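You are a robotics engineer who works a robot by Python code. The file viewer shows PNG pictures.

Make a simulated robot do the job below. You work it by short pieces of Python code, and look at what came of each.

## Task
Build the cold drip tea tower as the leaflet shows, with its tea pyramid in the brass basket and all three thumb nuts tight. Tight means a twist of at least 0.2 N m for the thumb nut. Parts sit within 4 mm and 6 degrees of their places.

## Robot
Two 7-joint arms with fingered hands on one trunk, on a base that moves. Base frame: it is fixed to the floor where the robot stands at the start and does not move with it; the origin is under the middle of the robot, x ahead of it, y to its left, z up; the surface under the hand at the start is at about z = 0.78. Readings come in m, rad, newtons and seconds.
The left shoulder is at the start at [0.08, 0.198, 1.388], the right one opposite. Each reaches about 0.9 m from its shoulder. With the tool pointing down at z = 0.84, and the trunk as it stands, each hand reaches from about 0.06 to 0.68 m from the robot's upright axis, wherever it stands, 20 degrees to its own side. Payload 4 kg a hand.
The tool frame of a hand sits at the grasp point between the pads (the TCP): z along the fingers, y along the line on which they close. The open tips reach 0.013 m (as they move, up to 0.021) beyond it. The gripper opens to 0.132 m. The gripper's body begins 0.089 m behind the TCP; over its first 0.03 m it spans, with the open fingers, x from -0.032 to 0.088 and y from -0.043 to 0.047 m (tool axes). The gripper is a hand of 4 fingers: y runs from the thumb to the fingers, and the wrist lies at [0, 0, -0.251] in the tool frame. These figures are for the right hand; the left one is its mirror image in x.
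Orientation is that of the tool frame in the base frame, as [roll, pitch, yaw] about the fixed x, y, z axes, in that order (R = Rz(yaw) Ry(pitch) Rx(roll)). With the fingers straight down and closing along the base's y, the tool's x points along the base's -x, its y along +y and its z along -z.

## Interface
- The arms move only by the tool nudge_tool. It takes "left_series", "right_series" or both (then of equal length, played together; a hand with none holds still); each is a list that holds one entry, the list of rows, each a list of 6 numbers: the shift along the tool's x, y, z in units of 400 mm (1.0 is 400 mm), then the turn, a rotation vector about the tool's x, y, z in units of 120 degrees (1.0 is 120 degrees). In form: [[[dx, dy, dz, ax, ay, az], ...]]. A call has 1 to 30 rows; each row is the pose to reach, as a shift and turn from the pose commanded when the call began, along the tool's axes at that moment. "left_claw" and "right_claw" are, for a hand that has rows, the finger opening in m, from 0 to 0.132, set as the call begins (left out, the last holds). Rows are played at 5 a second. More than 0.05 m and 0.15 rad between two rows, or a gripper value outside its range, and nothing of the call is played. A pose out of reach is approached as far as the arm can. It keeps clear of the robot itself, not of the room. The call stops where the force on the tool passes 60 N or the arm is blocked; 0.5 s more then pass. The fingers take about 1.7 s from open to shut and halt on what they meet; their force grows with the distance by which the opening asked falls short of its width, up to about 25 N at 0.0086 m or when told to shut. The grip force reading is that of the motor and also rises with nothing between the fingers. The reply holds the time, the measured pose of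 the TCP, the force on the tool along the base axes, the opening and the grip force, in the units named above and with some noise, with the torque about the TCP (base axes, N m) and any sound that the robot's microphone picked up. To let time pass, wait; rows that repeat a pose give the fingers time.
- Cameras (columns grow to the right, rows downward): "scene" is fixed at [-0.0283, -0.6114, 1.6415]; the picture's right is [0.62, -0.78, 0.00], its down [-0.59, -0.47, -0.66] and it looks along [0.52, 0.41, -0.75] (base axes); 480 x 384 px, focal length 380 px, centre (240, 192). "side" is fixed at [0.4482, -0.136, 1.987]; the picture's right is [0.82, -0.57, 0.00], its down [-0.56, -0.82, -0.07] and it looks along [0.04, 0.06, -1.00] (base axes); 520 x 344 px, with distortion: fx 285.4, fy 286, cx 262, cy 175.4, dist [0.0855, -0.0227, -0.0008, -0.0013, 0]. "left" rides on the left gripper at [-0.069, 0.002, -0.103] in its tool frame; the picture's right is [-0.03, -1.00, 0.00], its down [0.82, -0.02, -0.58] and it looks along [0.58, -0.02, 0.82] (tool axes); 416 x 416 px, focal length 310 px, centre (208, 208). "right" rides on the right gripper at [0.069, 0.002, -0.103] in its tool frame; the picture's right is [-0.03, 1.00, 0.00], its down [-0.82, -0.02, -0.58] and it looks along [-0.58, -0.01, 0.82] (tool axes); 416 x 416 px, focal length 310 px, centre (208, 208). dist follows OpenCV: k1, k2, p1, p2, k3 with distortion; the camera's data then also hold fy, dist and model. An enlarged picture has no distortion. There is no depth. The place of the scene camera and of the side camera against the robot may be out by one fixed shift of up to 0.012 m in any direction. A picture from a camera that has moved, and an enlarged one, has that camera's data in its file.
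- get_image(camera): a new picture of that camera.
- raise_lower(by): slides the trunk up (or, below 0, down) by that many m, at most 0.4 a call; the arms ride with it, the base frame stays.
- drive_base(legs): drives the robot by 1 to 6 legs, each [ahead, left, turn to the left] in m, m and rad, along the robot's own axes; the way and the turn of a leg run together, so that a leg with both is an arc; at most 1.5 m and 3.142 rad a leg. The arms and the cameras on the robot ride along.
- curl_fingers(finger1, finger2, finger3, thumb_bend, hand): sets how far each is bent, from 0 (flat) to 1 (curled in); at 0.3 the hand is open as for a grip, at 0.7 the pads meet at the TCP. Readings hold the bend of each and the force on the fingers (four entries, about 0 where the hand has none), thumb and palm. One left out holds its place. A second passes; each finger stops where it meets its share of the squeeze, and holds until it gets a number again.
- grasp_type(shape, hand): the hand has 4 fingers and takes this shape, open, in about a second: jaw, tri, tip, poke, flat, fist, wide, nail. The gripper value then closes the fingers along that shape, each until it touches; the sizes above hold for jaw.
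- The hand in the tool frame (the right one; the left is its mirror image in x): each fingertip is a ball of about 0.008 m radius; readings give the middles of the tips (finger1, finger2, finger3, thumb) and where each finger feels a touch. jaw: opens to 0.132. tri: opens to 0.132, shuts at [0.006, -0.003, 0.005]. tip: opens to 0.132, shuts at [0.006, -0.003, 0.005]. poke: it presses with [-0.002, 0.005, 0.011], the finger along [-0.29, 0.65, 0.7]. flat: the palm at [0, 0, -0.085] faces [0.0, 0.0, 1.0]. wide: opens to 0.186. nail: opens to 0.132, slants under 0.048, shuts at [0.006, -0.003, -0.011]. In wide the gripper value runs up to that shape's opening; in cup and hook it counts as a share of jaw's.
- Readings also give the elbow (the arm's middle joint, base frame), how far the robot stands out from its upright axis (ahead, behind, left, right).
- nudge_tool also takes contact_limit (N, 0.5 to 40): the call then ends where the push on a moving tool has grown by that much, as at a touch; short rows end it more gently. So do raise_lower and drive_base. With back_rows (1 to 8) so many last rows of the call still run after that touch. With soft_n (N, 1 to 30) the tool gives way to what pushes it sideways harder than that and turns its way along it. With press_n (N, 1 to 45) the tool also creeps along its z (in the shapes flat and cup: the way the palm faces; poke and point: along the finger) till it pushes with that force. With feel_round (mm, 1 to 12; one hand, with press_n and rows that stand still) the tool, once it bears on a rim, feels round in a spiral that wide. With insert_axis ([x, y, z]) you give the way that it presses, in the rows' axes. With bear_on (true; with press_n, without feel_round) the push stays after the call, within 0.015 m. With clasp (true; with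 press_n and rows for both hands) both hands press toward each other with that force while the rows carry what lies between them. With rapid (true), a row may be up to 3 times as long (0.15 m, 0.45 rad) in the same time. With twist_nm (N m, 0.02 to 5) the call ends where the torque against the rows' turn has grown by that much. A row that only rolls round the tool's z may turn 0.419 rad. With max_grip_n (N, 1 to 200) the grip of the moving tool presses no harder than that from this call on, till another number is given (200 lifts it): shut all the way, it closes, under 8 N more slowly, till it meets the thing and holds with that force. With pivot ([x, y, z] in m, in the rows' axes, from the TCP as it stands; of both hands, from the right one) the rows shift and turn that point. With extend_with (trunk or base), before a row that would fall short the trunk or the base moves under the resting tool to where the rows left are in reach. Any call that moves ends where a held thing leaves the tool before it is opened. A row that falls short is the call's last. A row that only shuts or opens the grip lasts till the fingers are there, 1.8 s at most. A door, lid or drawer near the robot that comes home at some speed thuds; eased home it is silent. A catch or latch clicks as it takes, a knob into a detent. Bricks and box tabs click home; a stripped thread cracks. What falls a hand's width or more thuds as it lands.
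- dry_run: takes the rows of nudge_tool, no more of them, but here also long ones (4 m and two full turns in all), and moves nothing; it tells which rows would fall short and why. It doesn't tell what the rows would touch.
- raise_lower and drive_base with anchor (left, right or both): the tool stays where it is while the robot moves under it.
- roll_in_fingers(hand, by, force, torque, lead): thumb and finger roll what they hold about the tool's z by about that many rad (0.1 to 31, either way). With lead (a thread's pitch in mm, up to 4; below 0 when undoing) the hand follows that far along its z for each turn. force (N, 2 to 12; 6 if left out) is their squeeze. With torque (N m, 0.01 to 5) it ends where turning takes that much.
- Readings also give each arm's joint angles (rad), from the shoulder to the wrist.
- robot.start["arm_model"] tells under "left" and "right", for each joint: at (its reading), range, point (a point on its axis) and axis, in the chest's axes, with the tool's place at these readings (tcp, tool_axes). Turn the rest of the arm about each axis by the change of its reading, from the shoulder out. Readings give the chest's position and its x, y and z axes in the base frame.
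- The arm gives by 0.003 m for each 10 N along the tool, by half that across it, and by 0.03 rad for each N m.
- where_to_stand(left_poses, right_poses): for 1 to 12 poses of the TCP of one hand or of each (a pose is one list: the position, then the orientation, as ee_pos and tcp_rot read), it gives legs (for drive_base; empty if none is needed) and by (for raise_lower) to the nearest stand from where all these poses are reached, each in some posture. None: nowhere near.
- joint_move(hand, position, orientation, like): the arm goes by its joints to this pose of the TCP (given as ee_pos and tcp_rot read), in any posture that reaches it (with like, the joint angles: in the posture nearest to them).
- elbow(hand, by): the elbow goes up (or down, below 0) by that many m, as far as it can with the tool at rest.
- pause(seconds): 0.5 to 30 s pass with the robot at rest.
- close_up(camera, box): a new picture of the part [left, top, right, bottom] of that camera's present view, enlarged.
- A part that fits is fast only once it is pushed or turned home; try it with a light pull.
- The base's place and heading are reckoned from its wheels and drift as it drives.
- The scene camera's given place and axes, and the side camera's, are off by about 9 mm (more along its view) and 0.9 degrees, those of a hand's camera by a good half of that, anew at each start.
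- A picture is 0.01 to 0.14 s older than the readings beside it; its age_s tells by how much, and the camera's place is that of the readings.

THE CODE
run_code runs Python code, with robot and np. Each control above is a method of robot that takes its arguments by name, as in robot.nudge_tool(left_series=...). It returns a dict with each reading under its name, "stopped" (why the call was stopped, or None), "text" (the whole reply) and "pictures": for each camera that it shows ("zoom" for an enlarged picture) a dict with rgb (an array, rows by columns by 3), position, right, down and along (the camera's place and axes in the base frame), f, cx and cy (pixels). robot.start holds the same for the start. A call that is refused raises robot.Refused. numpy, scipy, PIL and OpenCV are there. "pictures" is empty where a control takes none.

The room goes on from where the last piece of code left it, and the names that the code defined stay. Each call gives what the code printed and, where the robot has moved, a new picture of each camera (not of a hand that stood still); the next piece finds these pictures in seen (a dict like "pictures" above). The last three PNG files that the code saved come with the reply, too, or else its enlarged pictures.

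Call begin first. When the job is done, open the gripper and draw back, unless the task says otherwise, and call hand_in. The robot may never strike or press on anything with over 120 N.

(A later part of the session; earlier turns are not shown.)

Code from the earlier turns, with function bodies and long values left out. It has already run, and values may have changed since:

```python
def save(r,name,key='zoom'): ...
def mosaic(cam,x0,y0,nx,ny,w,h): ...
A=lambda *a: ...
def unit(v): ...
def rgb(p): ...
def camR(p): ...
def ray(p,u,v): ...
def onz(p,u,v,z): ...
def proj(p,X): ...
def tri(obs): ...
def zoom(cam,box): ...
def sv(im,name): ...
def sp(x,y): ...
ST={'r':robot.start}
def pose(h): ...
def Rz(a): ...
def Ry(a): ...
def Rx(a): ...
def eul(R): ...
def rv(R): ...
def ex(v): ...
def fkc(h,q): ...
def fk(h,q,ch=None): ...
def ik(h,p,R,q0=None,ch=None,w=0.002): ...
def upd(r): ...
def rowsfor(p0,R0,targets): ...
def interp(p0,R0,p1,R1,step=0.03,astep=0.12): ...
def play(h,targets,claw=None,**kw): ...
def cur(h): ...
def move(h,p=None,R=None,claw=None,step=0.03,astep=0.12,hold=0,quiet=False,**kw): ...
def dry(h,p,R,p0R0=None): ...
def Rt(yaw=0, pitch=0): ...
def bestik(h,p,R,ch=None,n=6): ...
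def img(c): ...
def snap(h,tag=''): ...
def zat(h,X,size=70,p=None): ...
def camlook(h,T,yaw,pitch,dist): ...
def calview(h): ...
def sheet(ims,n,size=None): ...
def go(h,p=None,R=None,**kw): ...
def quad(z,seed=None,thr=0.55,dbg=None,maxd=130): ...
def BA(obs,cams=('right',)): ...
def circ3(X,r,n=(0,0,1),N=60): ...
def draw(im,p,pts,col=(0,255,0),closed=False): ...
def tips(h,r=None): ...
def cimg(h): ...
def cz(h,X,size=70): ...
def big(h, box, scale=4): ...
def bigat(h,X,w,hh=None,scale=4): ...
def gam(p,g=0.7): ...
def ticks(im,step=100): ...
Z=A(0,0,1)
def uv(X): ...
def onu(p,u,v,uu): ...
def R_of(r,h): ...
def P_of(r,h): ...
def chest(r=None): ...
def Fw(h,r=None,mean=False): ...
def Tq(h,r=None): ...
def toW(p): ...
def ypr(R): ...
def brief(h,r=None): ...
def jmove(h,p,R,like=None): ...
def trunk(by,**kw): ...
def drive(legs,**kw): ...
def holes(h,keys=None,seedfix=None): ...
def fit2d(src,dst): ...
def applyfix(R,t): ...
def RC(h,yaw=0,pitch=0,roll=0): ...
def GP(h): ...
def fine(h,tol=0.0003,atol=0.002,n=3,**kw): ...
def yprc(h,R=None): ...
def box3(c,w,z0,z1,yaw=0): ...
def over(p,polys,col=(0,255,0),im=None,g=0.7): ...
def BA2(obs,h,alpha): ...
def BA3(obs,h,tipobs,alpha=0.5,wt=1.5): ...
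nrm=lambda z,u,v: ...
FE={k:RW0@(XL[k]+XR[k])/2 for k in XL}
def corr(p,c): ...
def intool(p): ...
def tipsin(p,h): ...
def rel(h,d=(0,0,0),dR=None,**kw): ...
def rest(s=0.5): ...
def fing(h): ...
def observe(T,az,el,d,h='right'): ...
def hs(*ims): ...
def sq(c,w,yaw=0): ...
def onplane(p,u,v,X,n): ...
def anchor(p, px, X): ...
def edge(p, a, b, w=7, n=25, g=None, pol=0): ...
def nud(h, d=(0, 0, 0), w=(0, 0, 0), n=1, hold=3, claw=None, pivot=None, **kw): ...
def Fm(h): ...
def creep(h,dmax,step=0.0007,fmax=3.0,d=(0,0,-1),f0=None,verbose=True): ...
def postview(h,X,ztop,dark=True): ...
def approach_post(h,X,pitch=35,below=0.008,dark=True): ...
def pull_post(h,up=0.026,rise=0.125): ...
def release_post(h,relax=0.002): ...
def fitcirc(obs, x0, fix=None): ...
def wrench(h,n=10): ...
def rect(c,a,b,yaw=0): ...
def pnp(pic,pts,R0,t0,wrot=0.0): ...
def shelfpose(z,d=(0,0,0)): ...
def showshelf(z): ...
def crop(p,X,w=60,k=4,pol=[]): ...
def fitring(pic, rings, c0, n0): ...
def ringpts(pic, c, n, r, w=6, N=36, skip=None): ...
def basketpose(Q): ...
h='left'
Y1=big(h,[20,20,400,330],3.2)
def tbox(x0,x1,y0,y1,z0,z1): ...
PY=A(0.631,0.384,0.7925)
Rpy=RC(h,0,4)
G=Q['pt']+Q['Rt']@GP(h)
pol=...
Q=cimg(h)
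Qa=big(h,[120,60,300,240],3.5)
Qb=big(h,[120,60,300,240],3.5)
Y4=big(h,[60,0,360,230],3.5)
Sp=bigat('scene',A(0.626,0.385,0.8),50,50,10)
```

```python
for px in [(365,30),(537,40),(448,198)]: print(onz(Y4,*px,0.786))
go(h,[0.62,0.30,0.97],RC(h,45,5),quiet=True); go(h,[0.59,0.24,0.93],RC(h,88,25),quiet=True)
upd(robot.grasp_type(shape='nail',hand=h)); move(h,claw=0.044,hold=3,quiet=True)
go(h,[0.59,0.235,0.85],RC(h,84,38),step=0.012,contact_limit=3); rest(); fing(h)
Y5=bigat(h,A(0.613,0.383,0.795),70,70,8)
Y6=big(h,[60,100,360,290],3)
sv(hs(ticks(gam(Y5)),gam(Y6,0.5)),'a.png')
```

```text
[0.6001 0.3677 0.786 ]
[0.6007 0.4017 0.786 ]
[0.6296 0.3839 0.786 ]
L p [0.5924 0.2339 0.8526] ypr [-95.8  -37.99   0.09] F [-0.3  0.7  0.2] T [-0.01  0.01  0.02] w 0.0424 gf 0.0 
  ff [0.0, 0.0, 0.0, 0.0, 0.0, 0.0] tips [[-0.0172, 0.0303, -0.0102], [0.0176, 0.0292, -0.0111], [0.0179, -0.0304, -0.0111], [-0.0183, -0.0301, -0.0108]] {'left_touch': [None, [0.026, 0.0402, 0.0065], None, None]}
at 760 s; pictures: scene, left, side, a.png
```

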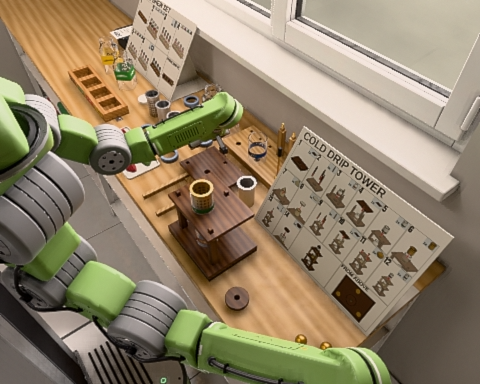

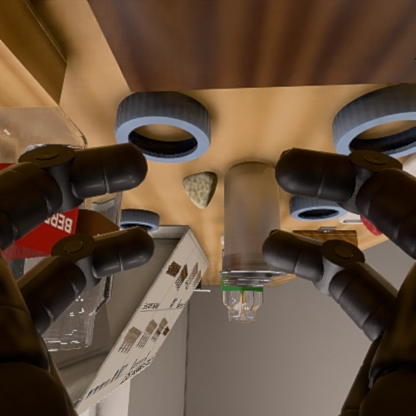

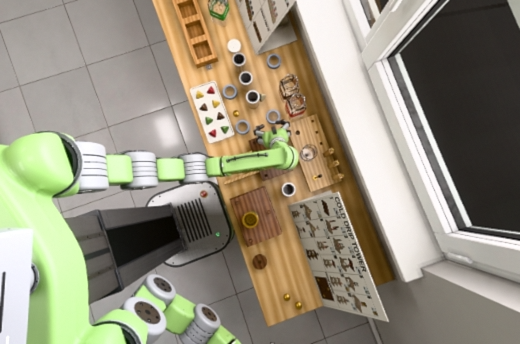

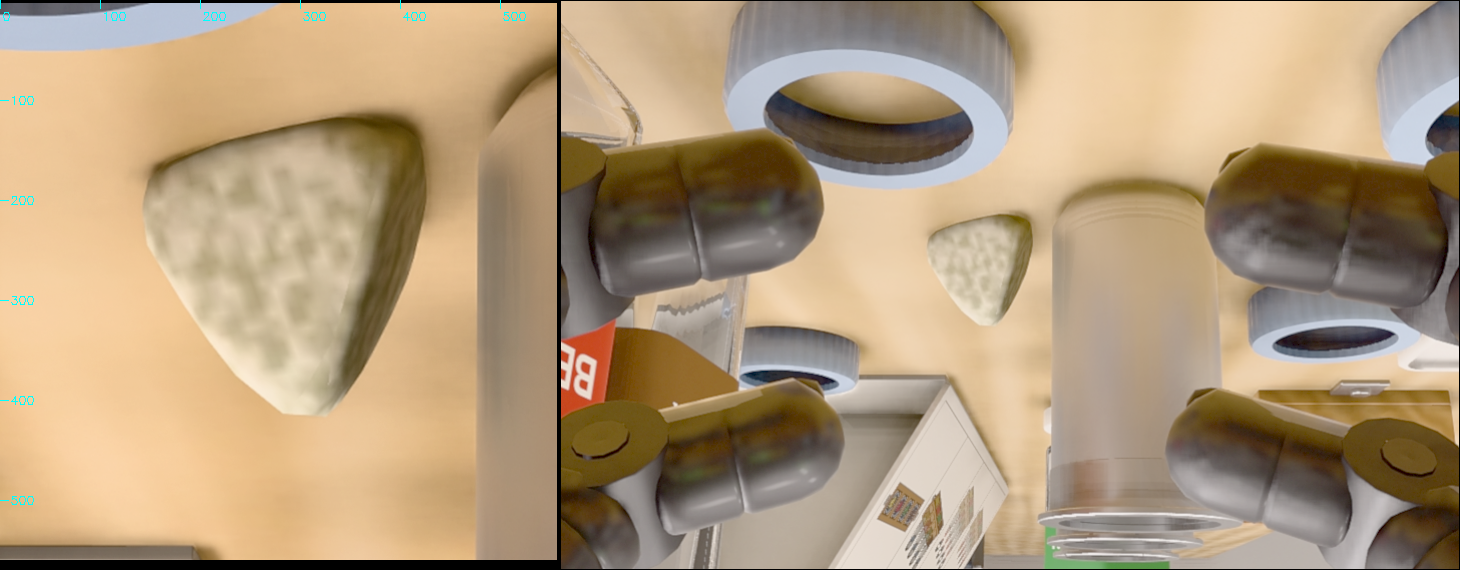

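```python
print('black bottle corner now',onz(Y4,462,462,0.786),onz(Y4,245,450,0.786),' before',onz(Y1,595,620,0.786),onz(Y1,470,516,0.786))
go(h,[0.59,0.24,0.93],RC(h,84,25),quiet=True)
upd(robot.grasp_type(shape='jaw',hand=h)); move(h,claw=0.044,hold=3,quiet=True)
go(h,[0.61,0.32,0.96],RC(h,40,5),quiet=True)
Rpy=RC(h,0,-3); PY=A(0.602,0.3847,0.7925)
go(h,PY+0.13*Z-Rpy@GP(h),Rpy)
r=go(h,PY+0.05*Z-Rpy@GP(h),Rpy,step=0.01,contact_limit=2.5); rest()
Q=big(h,[60,0,360,290],3)
G=Q['pt']+Q['Rt']@GP(h); print(G); fing(h)
pol=[A([[0.6001,0.3677,0.786],[0.6007,0.4017,0.786],[0.6296,0.3839,0.786],[0.6001,0.3677,0.786]]),circ3(A(0.567,0.3685,0.8702),0.0266)]+[circ3(A(T_[0],T_[1],0.79),0.008) for T_ in tipsin(Q,h)]
Sp=bigat('scene',A(0.61,0.385,0.83),60,60,10)
sv(hs(ticks(over(Q,pol,g=0.7)),gam(Sp)),'a.png')
```

```text
black bottle corner now [0.6869 0.3869 0.786 ] [0.6855 0.335  0.786 ]  before [0.6872 0.3847 0.786 ] [0.6894 0.3272 0.786 ]
L p [0.6192 0.3854 0.9266] ypr [-179.85    3.15    0.21] F [-0.4  1.1 -0.1] T [-0.02  0.01  0.  ] w 0.0443 gf 0.1 
L p [0.62   0.3848 0.845 ] ypr [-179.74    3.32    0.15] F [0.8 0.7 0.6] T [ 0.   -0.01  0.  ] w 0.0443 gf 0.0 
[0.602  0.3847 0.8419]
  ff [0.0, 0.0, 0.0, 0.0, 0.1, 0.0] tips [[-0.018, 0.0287, 0.0055], [0.0174, 0.0297, 0.0056], [0.0183, -0.0298, 0.0049], [-0.0174, -0.03, 0.005]] {'left_touch': [None, [0.026, 0.0402, 0.0065], None, None]}
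at 772 s; pictures: scene, left, side, a.png
```

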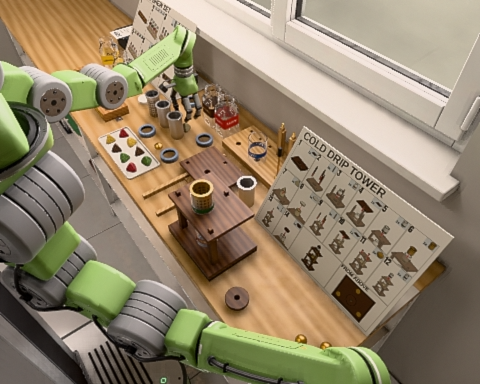

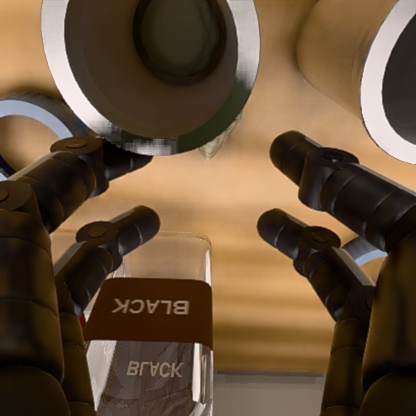

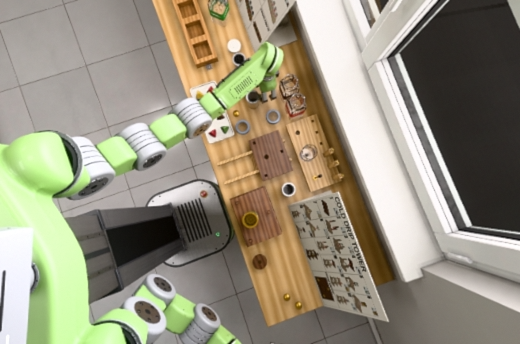

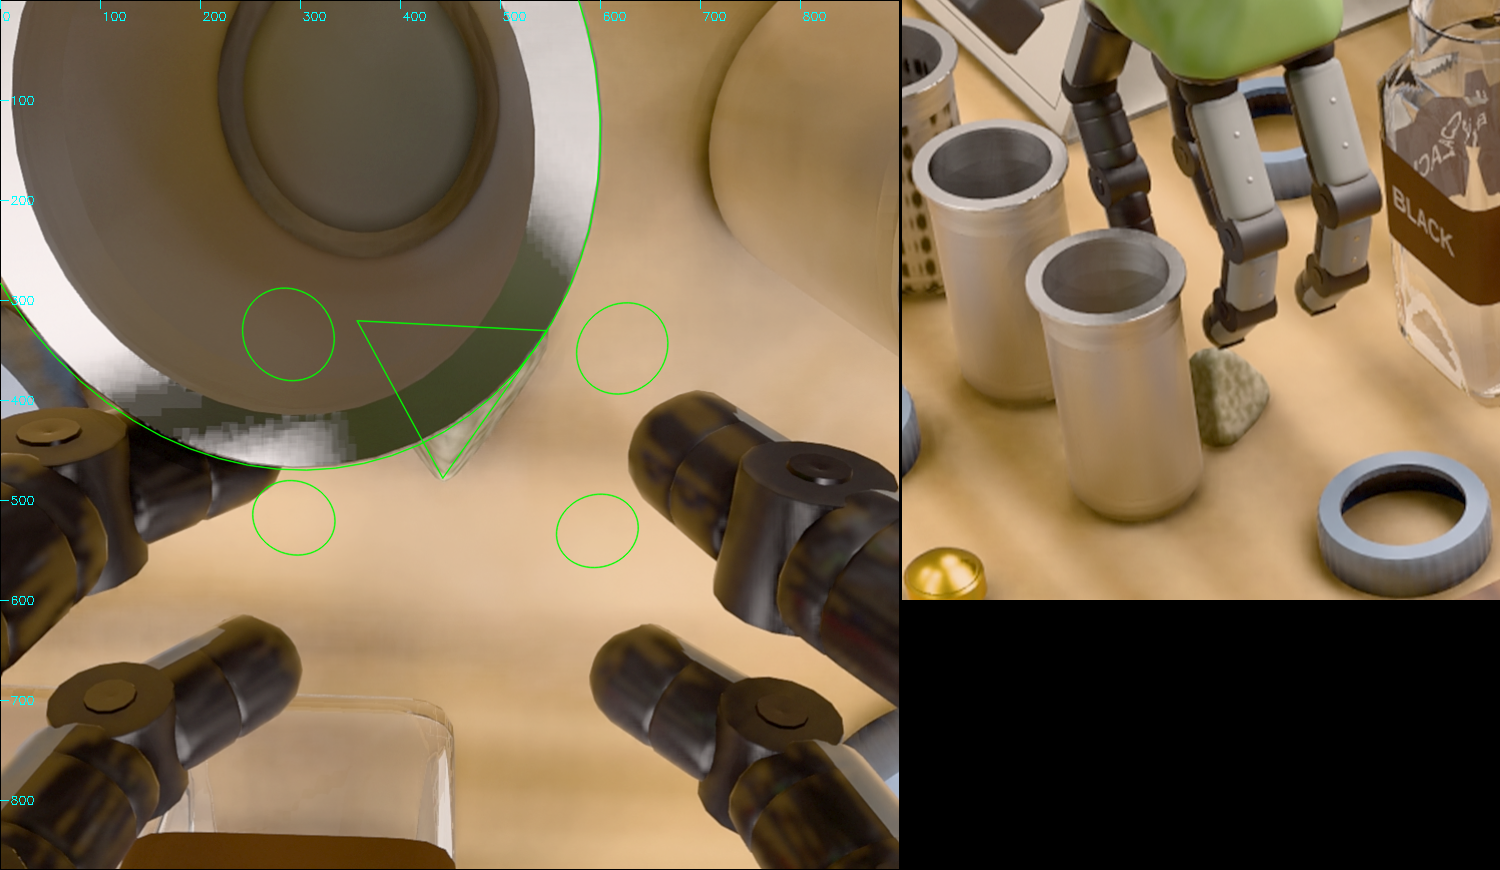

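```python
nud(h,[-0.0005,0,0])
r=rel(h,[0,0,-0.044],step=0.005,contact_limit=2); fing(h)
assert not r['stopped']
s,F=creep(h,0.010,0.001,0.7); nud(h,[0,0,0.001]); rest(); Q=cimg(h); print(Q['pt']+Q['Rt']@GP(h)); fing(h)
r=move(h,claw=0.029,hold=8,max_grip_n=2); fing(h)
Sa=bigat('scene',A(0.62,0.385,0.81),50,50,10)
r=rel(h,[0.028,0.012,0],step=0.003,contact_limit=3); fing(h)
Sb=bigat('scene',A(0.62,0.385,0.81),50,50,10); Q=big(h,[120,60,300,240],3)
sv(hs(gam(Sa),gam(Sb),gam(Q)),'a.png')
```

```text
L p [0.6204 0.384  0.8032] ypr [-179.79    3.21    0.15] F [ 0.  -0.1 -0.8] T [-0.    0.01  0.  ] w 0.0443 gf 0.1 
  ff [0.0, 0.0, 0.1, 0.0, 0.1, 0.0] tips [[-0.018, 0.0287, 0.0055], [0.0174, 0.0297, 0.0056], [0.0183, -0.0298, 0.0049], [-0.0174, -0.03, 0.005]] {'left_touch': [None, [0.026, 0.0402, 0.0065], None, None]}
creep [(1.0, [0.1, -0.0, 0.2]), (2.0, [0.1, 0.2, 0.2]), (3.0, [0.2, -0.1, -0.2]), (4.0, [-0.2, 0.1, -0.2]), (5.0, [-0.4, -0.2, -0.3]), (6.0, [-0.0, 0.2, 0.0]), (7.0, [-0.4, 0.3, 0.3]), (8.0, [0.8, 0.1, 1.7])] 
[0.6017 0.384  0.7922]
  ff [0.0, 0.1, 0.2, 0.0, 0.0, 0.0] tips [[-0.018, 0.0287, 0.0055], [0.0174, 0.0297, 0.0056], [0.0183, -0.0298, 0.0049], [-0.0174, -0.03, 0.005]] {'left_touch': [None, None, [0.0227, -0.0294, 0.0139], None]}
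L p [0.6202 0.383  0.7959] ypr [-179.74    3.21    0.09] F [-0.9  0.1  1.4] T [ 0.    0.02 -0.01] w 0.0283 gf 1.5 
  ff [0.9, 0.0, 0.1, 0.0, 1.0, 0.0] tips [[-0.0177, 0.0218, 0.0046], [0.018, 0.0209, 0.0053], [0.0169, -0.0207, 0.0049], [-0.019, -0.0216, 0.0045]] {'left_touch': [[-0.0184, 0.0157, 0.0078], None, None, [-0.0195, -0.0159, 0.0086]]}
L p [0.6313 0.3889 0.7949] ypr [-179.79    3.09    0.09] F [-0.2 -0.6  0.7] T [-0.04 -0.01 -0.01] w 0.0289 gf 0.1 STOP stopped in row 6 (left hand): the held thing left the tool; the commanded pose is now the measured one
  ff [0.0, 0.4, 0.1, 0.1, 0.0, 0.0] tips [[-0.0181, 0.0237, 0.005], [0.0186, 0.0216, 0.0055], [0.0185, -0.0215, 0.005], [-0.019, -0.0216, 0.0045]] {'left_touch': [None, [0.0233, 0.0219, 0.0153], None, None]}
at 789 s; pictures: scene, left, side, a.png
```

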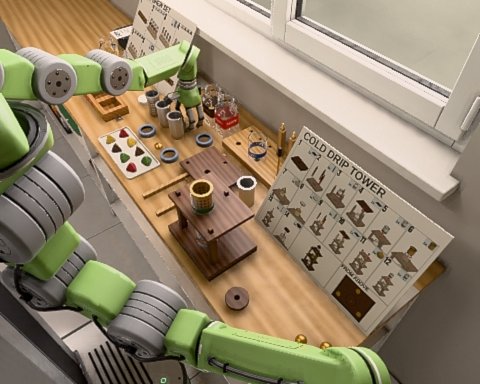

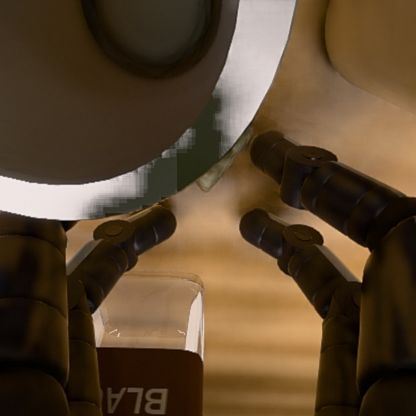

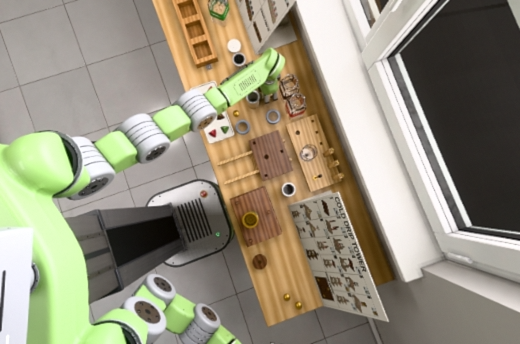

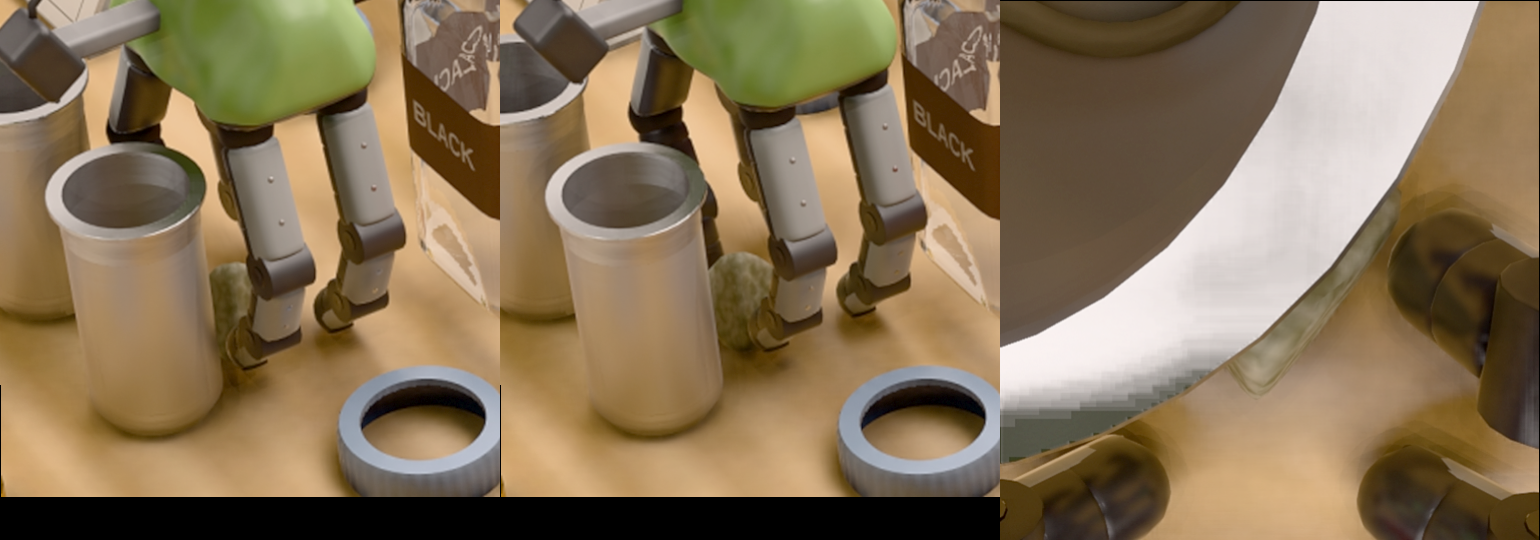

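```python
nud(h,[0,0,0.002],claw=0.044); r=rel(h,[0.008,0,0.05],step=0.008,contact_limit=2.5)
go(h,[0.648,0.405,0.875],RC(h,0,-3),step=0.01,contact_limit=2.5); rest(); fing(h)
Y4=big(h,[110,0,290,160],5); Sp=bigat('scene',A(0.616,0.388,0.8),50,50,10)
sv(hs(ticks(gam(Y4)),ticks(gam(Sp))),'a.png')
```

```text
L p [0.6389 0.3899 0.8477] ypr [-179.97    3.32    0.03] F [-1.  1.  0.] T [-0.    0.01 -0.02] w 0.0437 gf 0.0 
L p [0.6484 0.4046 0.8754] ypr [-179.85    3.32    0.03] F [-0.8 -0.2 -1.1] T [0.   0.   0.04] w 0.0437 gf 0.2 
  ff [0.0, 0.0, 0.0, 0.1, 0.1, 0.0] tips [[-0.018, 0.0298, 0.0051], [0.0179, 0.0311, 0.0044], [0.0171, -0.03, 0.0055], [-0.018, -0.0299, 0.0049]] {'left_touch': [None, [0.0233, 0.0219, 0.0153], None, None]}
at 795 s; pictures: scene, left, side, a.png
```

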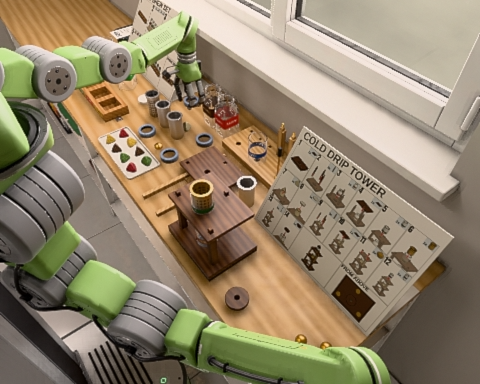

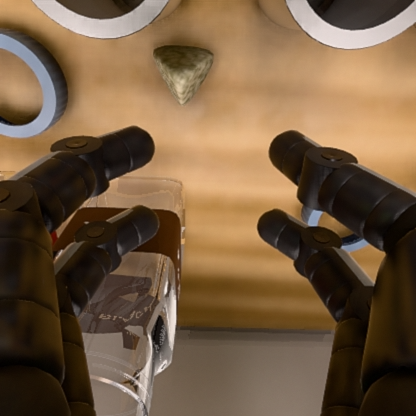

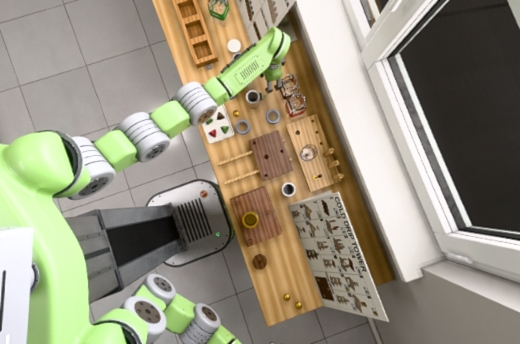

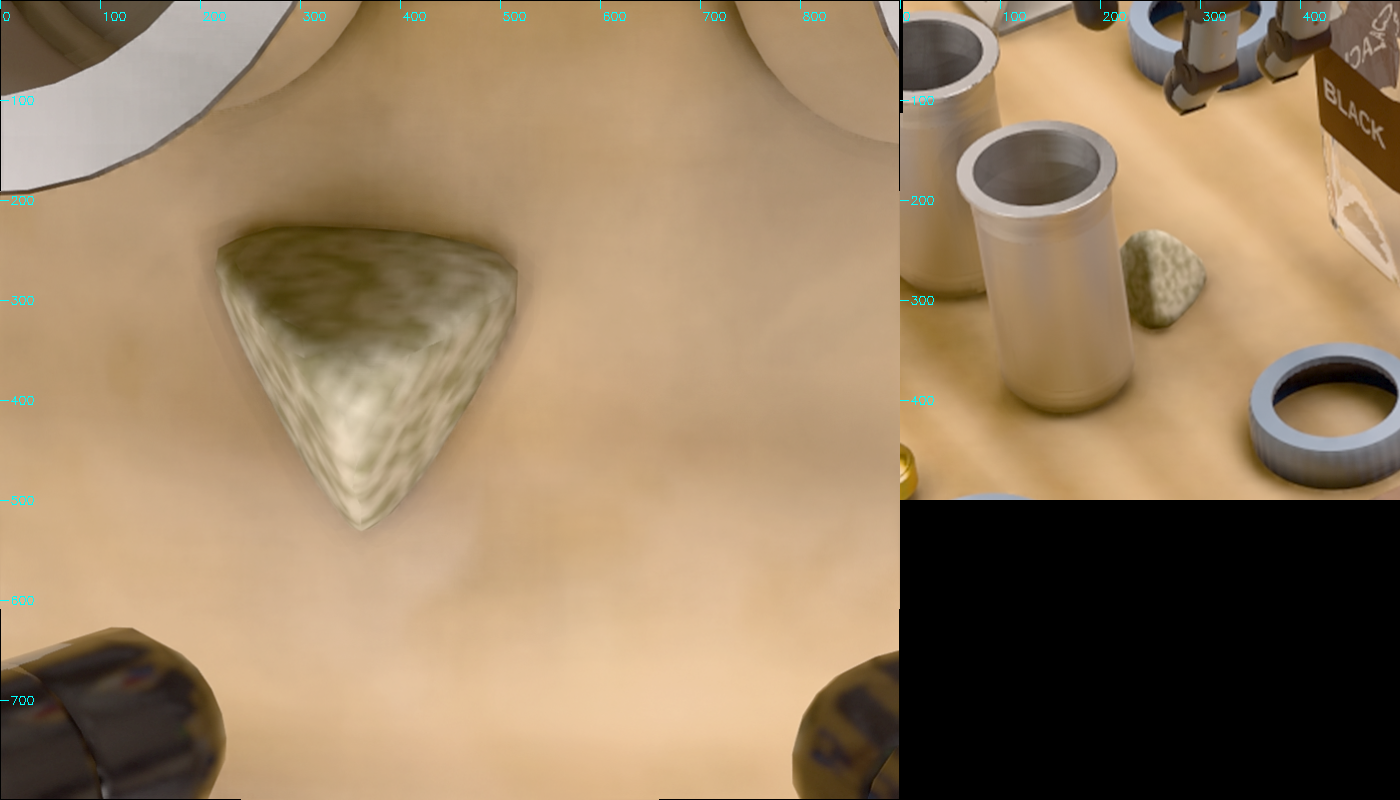

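```python
cs=[onz(Y4,*px,0.787) for px in [(218,258),(517,280),(361,530),(360,227)]]; print(cs)
vm=(cs[0][1]+cs[1][1])/2
Rpy=RC(h,0,-2); PY=A(0.6015,vm,0.7925)
go(h,PY+0.05*Z-Rpy@GP(h),Rpy,step=0.008,contact_limit=2); rest(); Q=cimg(h); G=Q['pt']+Q['Rt']@GP(h); print(G)
nud(h,(PY-G)*A(1,1,0))
r=rel(h,[0,0,-0.044],step=0.005,contact_limit=2); fing(h)
assert not r['stopped']
s,F=creep(h,0.010,0.001,0.7); nud(h,[0,0,0.0012]); 
for op in (0.036,0.028,0.02):
    r=nud(h,[0.001,0,0],claw=op,max_grip_n=2); print(op,r['left_grip_width'],r['left_finger forces'],r['stopped'])
r=nud(h,[0.018,0.004,0],n=9); fing(h); brief(h)
Sb=bigat('scene',A(0.63,0.39,0.81),50,50,10); Q=big(h,[120,60,300,240],3)
sv(hs(gam(Sb),gam(Q)),'a.png')
```

```text
[array([0.6047, 0.3713, 0.787 ]), array([0.6058, 0.4057, 0.787 ]), array([0.6346, 0.3873, 0.787 ]), array([0.601 , 0.3876, 0.787 ])]
L p [0.6181 0.3899 0.8482] ypr [-179.68    2.52    0.03] F [0.2 0.1 0.4] T [ 0.05 -0.01 -0.03] w 0.0437 gf 0.0 
[0.6007 0.3889 0.8441]
L p [0.6207 0.3876 0.8045] ypr [-179.85    1.95   -0.03] F [0.3 0.1 0.1] T [-0.01 -0.   -0.01] w 0.0437 gf 0.0 
  ff [0.0, 0.1, 0.1, 0.1, 0.0, 0.0] tips [[-0.018, 0.0298, 0.0051], [0.0179, 0.0311, 0.0044], [0.0171, -0.03, 0.0055], [-0.018, -0.0299, 0.0049]] {'left_touch': [None, [0.0233, 0.0219, 0.0153], None, None]}
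creep [(1.0, [0.0, 0.0, -0.2]), (2.0, [0.1, -0.5, 0.1]), (3.0, [0.2, 0.2, -0.0]), (4.0, [0.2, -0.2, -0.1]), (5.0, [0.1, 0.1, 0.0]), (6.0, [0.1, 0.4, -0.2]), (7.0, [0.0, 0.2, -0.1]), (8.0, [0.3, 0.3, 0.1]), (9.0, [0.4, 0.1, 1.3])] 
0.036 0.0364 [0.1, 0.1, 0.0, 0.0, 0.0, 0.0] None
0.028 0.0275 [0.1, 0.0, 0.0, 0.0, 0.0, 0.1] None
0.02 0.0208 [0.1, 0.3, 0.0, 0.0, 0.0, 0.1] None
  ff [0.0, 0.0, 0.1, 0.0, 0.1, 0.1] tips [[-0.0179, 0.0187, 0.0051], [0.0182, 0.018, 0.0053], [0.018, -0.0177, 0.0051], [-0.0187, -0.0188, 0.0049]] {'left_touch': [None, [0.0229, 0.03, 0.0146], None, None]}
L p [0.6409 0.3916 0.7968] ypr [-179.85    1.95    0.03] F [ 0.8  0.3 -0.4] T [ 0.03 -0.03  0.02] w 0.0216 gf 0.1
at 816 s; pictures: scene, left, side, a.png
```

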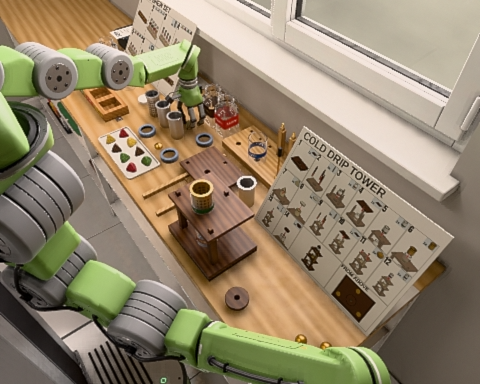

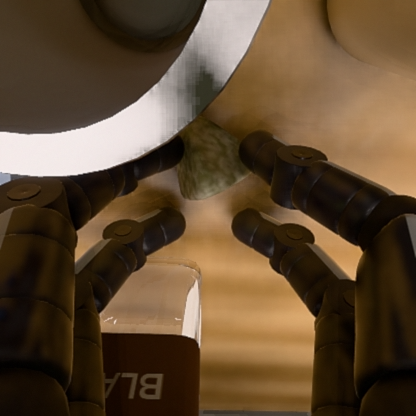

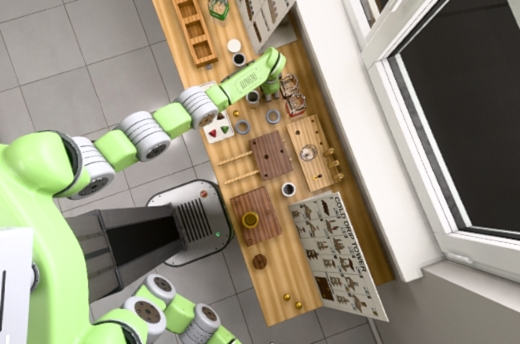

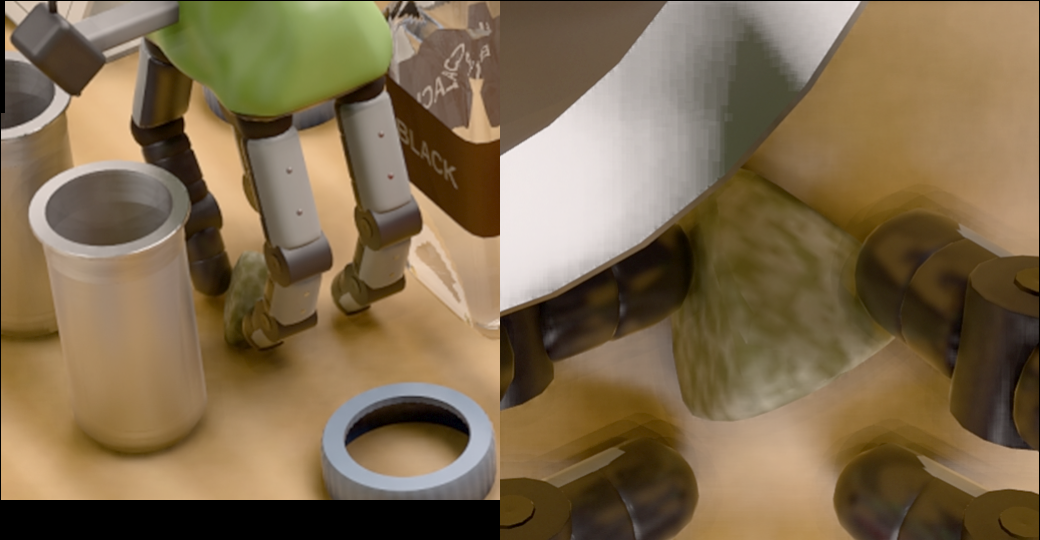

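```python
Qt=intool(Q)
for px in [(240,168),(190,412),(400,338)]: print(onz(Qt,*px,0.010))
def curl(h,**kw):
    r=upd(robot.curl_fingers(hand=h,**{k:float(v) for k,v in kw.items()})); print('bend',r[h+'_bend'],'w',r[h+'_grip_width'],r['stopped'] or ''); fing(h); return r
print(ST['r']['left_bend'])
nud(h,[0,0,0],max_grip_n=3)
curl(h,finger2=0.70,finger3=0.70)
Q1=big(h,[120,60,300,240],3)
curl(h,finger1=0.665,thumb_bend=0.665)
Q2=big(h,[120,60,300,240],3)
sv(hs(gam(Q1),gam(Q2)),'a.png')
```

```text
[-0.0294  0.0046  0.01  ]
[0.0074 0.0115 0.01  ]
[-0.006  -0.0182  0.01  ]
[0.64, 0.64, 0.64, 0.63]
bend [0.64, 0.66, 0.66, 0.63] w 0.021 
  ff [0.0, 0.0, 0.0, 0.0, 0.0, 0.0] tips [[-0.0179, 0.0187, 0.0051], [0.0177, 0.0143, 0.0051], [0.0183, -0.0144, 0.0044], [-0.0187, -0.0188, 0.0049]] {'left_touch': [None, [0.0229, 0.03, 0.0146], None, None]}
bend [0.66, 0.68, 0.68, 0.65] w 0.0151 
  ff [0.0, 0.0, 0.0, 0.0, 0.0, 0.0] tips [[-0.0183, 0.0144, 0.0053], [0.0177, 0.0122, 0.0053], [0.0186, -0.0118, 0.0045], [-0.0184, -0.0148, 0.0053]] {'left_touch': [None, [0.0229, 0.03, 0.0146], None, None]}
at 820 s; pictures: scene, left, side, a.png
```

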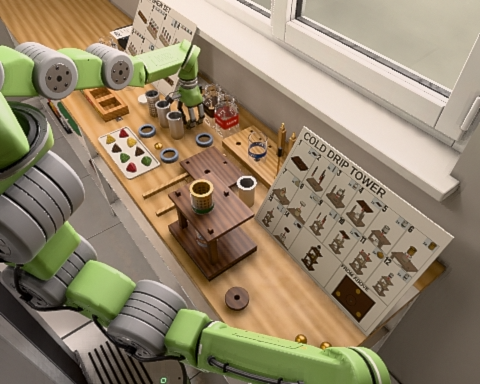

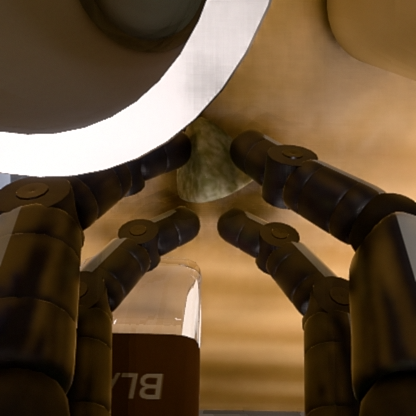

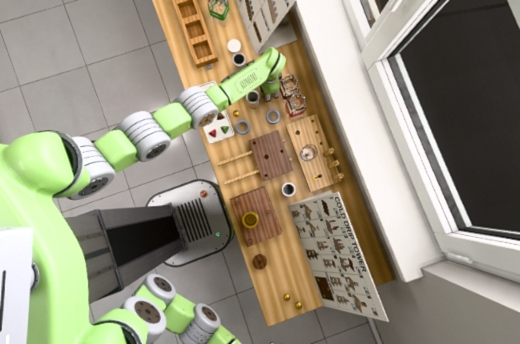

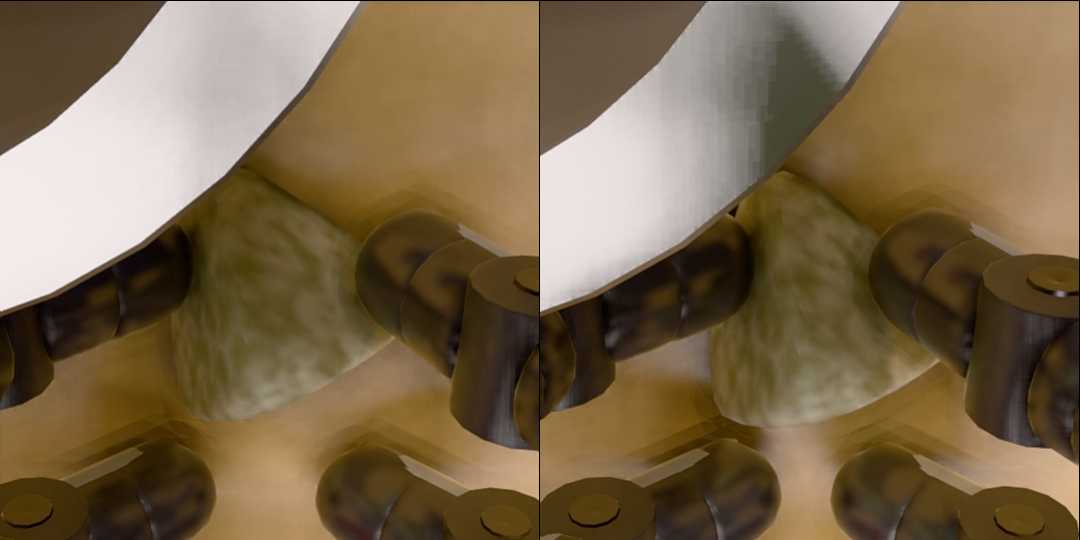

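```python
curl(h,finger2=0.705,finger3=0.705); rest(1.5); fing(h)
ims=[]
for b in (0.68,0.695,0.71):
    r=curl(h,finger1=b,thumb_bend=b-0.01); rest(0.5); fing(h); ims.append(gam(big(h,[130,80,290,240],3)))
    if min(ST['r']['left_finger forces'][0],ST['r']['left_finger forces'][4])>1.5: break
sv(hs(*ims),'a.png'); print(Fm(h))
```

```text
bend [0.66, 0.7, 0.7, 0.65] w 0.0147 
  ff [0.0, 0.1, 0.0, 0.0, 0.0, 0.0] tips [[-0.0183, 0.0144, 0.0053], [0.0177, 0.0081, 0.0049], [0.0182, -0.0085, 0.0043], [-0.0184, -0.0148, 0.0053]] {'left_touch': [None, [0.0229, 0.03, 0.0146], None, None]}
  ff [0.0, 0.1, 0.0, 0.1, 0.0, 0.0] tips [[-0.0183, 0.0144, 0.0053], [0.0177, 0.0081, 0.0049], [0.0182, -0.0085, 0.0043], [-0.0184, -0.0148, 0.0053]] {'left_touch': [None, [0.0229, 0.03, 0.0146], None, None]}
bend [0.67, 0.7, 0.7, 0.66] w 0.0104 
  ff [0.0, 0.0, 0.1, 0.0, 0.2, 0.1] tips [[-0.0177, 0.0131, 0.0045], [0.0177, 0.0081, 0.0049], [0.0182, -0.0085, 0.0043], [-0.0177, -0.0133, 0.0048]] {'left_touch': [None, [0.0229, 0.03, 0.0146], None, None]}
  ff [0.2, 0.0, 0.0, 0.0, 0.3, 0.0] tips [[-0.0182, 0.0118, 0.0047], [0.0177, 0.0081, 0.0049], [0.0182, -0.0085, 0.0043], [-0.0177, -0.0133, 0.0048]] {'left_touch': [None, [0.0229, 0.03, 0.0146], None, None]}
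bend [0.68, 0.7, 0.7, 0.68] w 0.0082 
  ff [0.5, 0.1, 0.1, 0.0, 0.4, 0.0] tips [[-0.0182, 0.0118, 0.0047], [0.0177, 0.0081, 0.0049], [0.0182, -0.0085, 0.0043], [-0.018, -0.0121, 0.0051]] {'left_touch': [[-0.015, 0.0052, 0.008], None, None, [-0.0141, -0.0059, 0.0072]]}
  ff [0.4, 0.0, 0.0, 0.0, 0.4, 0.1] tips [[-0.0182, 0.0118, 0.0047], [0.0177, 0.0081, 0.0049], [0.0182, -0.0085, 0.0043], [-0.018, -0.0121, 0.0051]] {'left_touch': [[-0.0148, 0.0051, 0.0089], None, None, [-0.0137, -0.0069, 0.0068]]}
bend [0.7, 0.7, 0.7, 0.7] w 0.0005 
  ff [0.2, 0.1, 0.0, 0.1, 0.1, 0.0] tips [[-0.0179, 0.0079, 0.0049], [0.0177, 0.0081, 0.0049], [0.0182, -0.0085, 0.0043], [-0.0186, -0.0075, 0.0053]] {'left_touch': [[-0.0148, 0.0051, 0.0089], None, None, [-0.0137, -0.0069, 0.0068]]}
  ff [0.3, 0.1, 0.1, 0.0, 0.3, 0.1] tips [[-0.0187, 0.0052, 0.0043], [0.0177, 0.0081, 0.0049], [0.0182, -0.0085, 0.0043], [-0.0181, -0.0096, 0.0063]] {'left_touch': [[-0.0143, -0.0001, 0.0059], None, None, [-0.0156, -0.0024, 0.0066]]}
[ 0.2451 -0.0304  0.28  ]
at 828 s; pictures: scene, left, side, a.png
```

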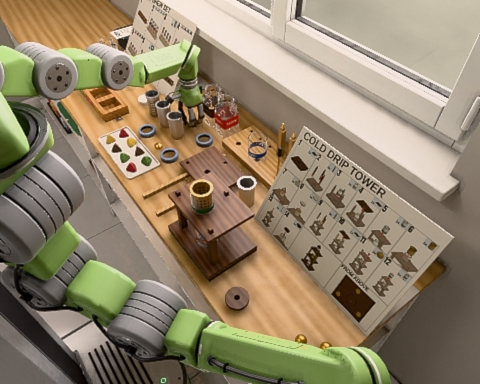

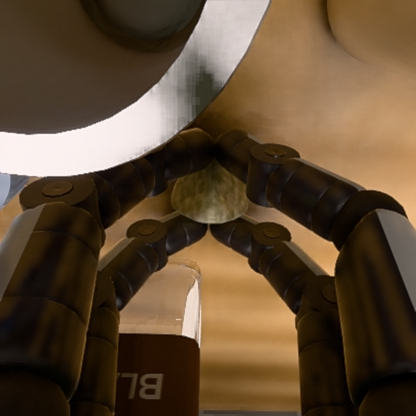

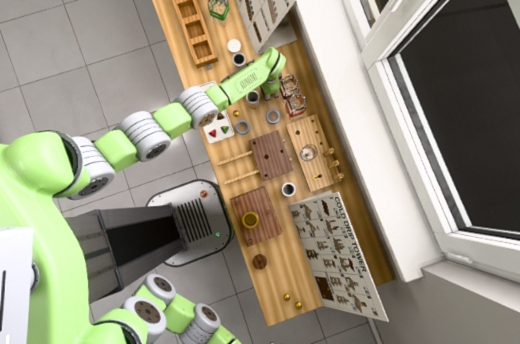

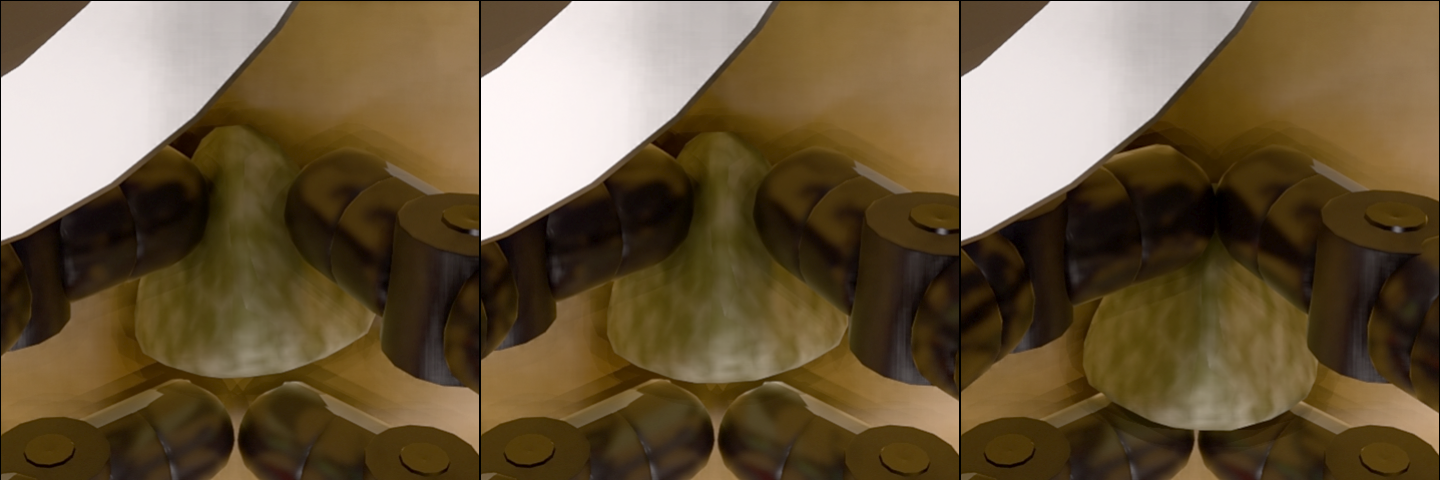

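```python
curl(h,finger1=0.72,thumb_bend=0.72,finger2=0.715,finger3=0.715); rest(1); fing(h)
ims=[gam(big(h,[130,80,290,240],3))]
r=nud(h,[0,0,0.006],n=4); brief(h); fing(h); ims.append(gam(big(h,[130,80,290,240],3)))
rest(4); fing(h); ims.append(gam(big(h,[130,80,290,240],3)))
sv(hs(*ims),'a.png'); sv(gam(bigat('scene',A(0.64,0.39,0.80),40,40,10)),'b.png')
```

```text
bend [0.71, 0.71, 0.71, 0.71] w 0.0 
  ff [1.6, 1.4, 0.1, 0.1, 1.9, 0.0] tips [[-0.0187, 0.0052, 0.0043], [0.0183, 0.0081, 0.003], [0.0186, -0.0072, 0.0035], [-0.0193, -0.0054, 0.0041]] {'left_touch': [[-0.0145, 0.0009, 0.0077], [0.0149, 0.0038, 0.0092], None, [-0.0143, -0.0004, 0.007]]}
  ff [1.6, 1.4, 0.1, 0.0, 1.8, 0.0] tips [[-0.0177, 0.0068, 0.0033], [0.0183, 0.0081, 0.003], [0.0186, -0.0072, 0.0035], [-0.0193, -0.0054, 0.0041]] {'left_touch': [[-0.0147, 0.001, 0.0072], [0.0149, 0.0038, 0.0092], None, [-0.0148, -0.0006, 0.006]]}
L p [0.6412 0.3929 0.801 ] ypr [-179.85    1.95   -0.09] F [ 0.3 -0.   0.4] T [0.02 0.01 0.  ] w 0.0 gf 0.1 STOP stopped in row 5 (left hand): the held thing left the tool; the commanded pose is now the measured one
  ff [0.0, 0.1, 0.1, 0.0, 0.0, 0.1] tips [[-0.0186, 0.0049, 0.005], [0.0183, 0.0081, 0.003], [0.0186, -0.0072, 0.0035], [-0.0193, -0.0054, 0.0041]] {'left_touch': [[-0.0147, 0.001, 0.0072], [0.0149, 0.0038, 0.0092], None, [-0.0148, -0.0006, 0.006]]}
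  ff [0.0, 0.0, 0.0, 0.0, 0.0, 0.0] tips [[-0.0186, 0.0049, 0.005], [0.0183, 0.0081, 0.003], [0.0186, -0.0072, 0.0035], [-0.0193, -0.0054, 0.0041]] {'left_touch': [[-0.0147, 0.001, 0.0072], [0.0149, 0.0038, 0.0092], None, [-0.0148, -0.0006, 0.006]]}
at 836 s; pictures: scene, left, side, a.png, b.png
```

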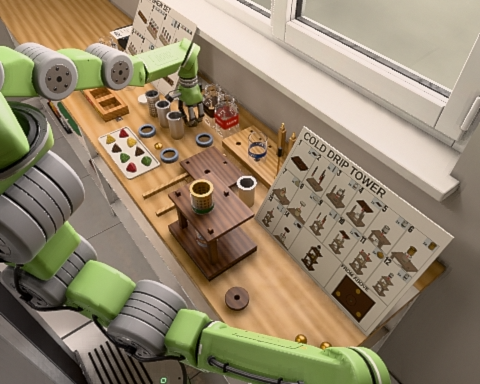

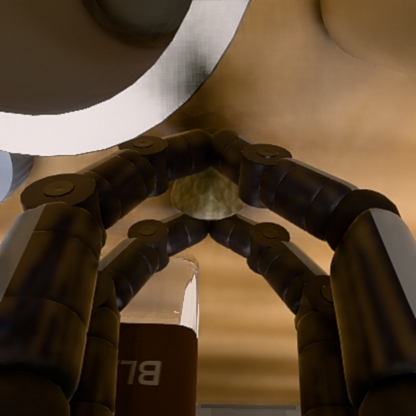

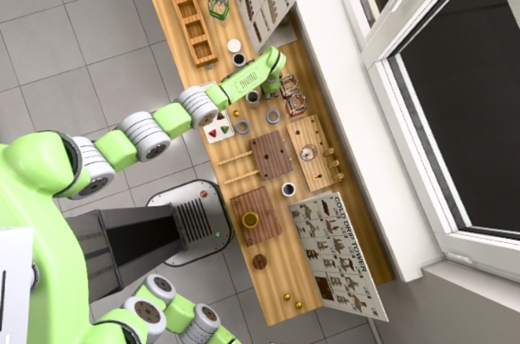

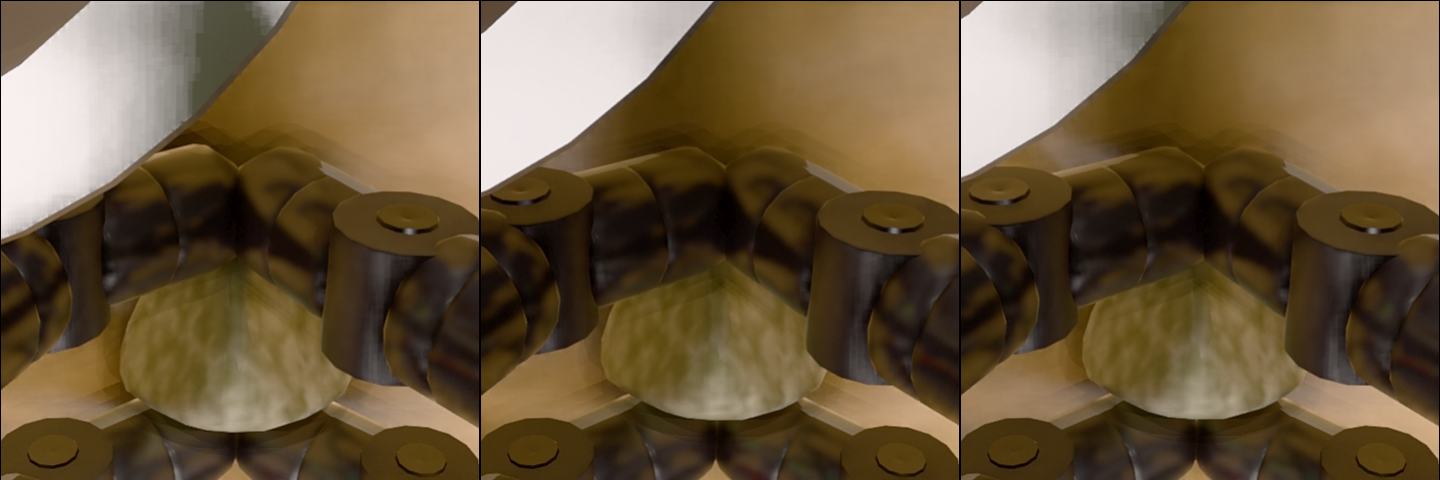

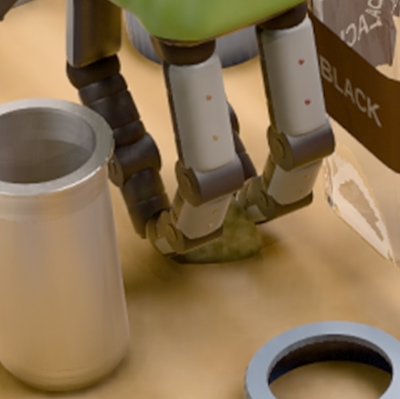

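```python
r=rel(h,[0,0,0.06],step=0.008,contact_limit=2.5)
go(h,[0.62,0.39,0.93],RC(h,0,0),claw=0.05,max_grip_n=200,quiet=True)
go(h,[0.52,0.25,0.96],RC(h,-40,0),quiet=True); go(h,[0.50,0.0+0.2,0.955],RC(h,-90,0),claw=0.132)
rest(); Hb=holes(h,['s2FL','s2FR','s2B']); print([(k,(X-FE[k]).round(4)) for k,z,c,X in Hb])
trunk(0.06)
go('right',[0.25,-0.60,0.95],RC('right',-35,0))
r=drive([[0,0.2,0]]); brief(h); brief('right')
go(h,[0.50,0.20,0.96],RC(h,-90,0)); rest()
Ha=holes(h,['s2FL','s2FR','s2B']); print([(k,(X-FE[k]).round(4)) for k,z,c,X in Ha])
```

```text
L p [0.6398 0.3927 0.8591] ypr [-179.79    2.01    0.03] F [ 0.  -0.2  0.4] T [-0.01  0.02 -0.01] w 0.0 gf 0.1 
L p [0.4985 0.1982 0.9535] ypr [90.19  0.17 -0.15] F [-0.7  0.7  0.8] T [ 0.01  0.04 -0.01] w 0.132 gf 0.0 
[('s2FL', array([-0.0007, -0.0015,  0.    ])), ('s2FR', array([ 0.    , -0.0022,  0.    ])), ('s2B', array([-0.0008, -0.001 ,  0.    ]))]
chest [ 0.0024 -0.0024  1.3638] None
R p [ 0.2489 -0.5974  0.951 ] ypr [-34.78  -0.11   0.21] F [0.  0.  0.4] T [ 0.03 -0.01 -0.04] w 0.0578 gf 0.0 
odo [0.0464, 0.191, -0.251] None
L p [0.4972 0.4018 1.0128] ypr [90.14  0.06 -0.09] F [0.  0.6 0.5] T [-0.02 -0.01 -0.02] w 0.132 gf 0.1 
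R p [ 0.2508 -0.3962  0.9539] ypr [-34.49  -0.23  -0.15] F [ 0.4 -1.   0.7] T [0.   0.   0.02] w 0.0578 gf 0.1 
L p [0.5011 0.1976 0.9622] ypr [90.25  0.34  0.03] F [-0.2  0.4  0.6] T [-0.03 -0.01 -0.02] w 0.132 gf 0.1 
[('s2FL', array([-0.0015, -0.001 ,  0.    ])), ('s2B', array([-0.0012, -0.0004,  0.    ]))]
at 851 s; pictures: scene, right, left, side, 2099_zoom.png, 2100_zoom.png, 2101_zoom.png
```

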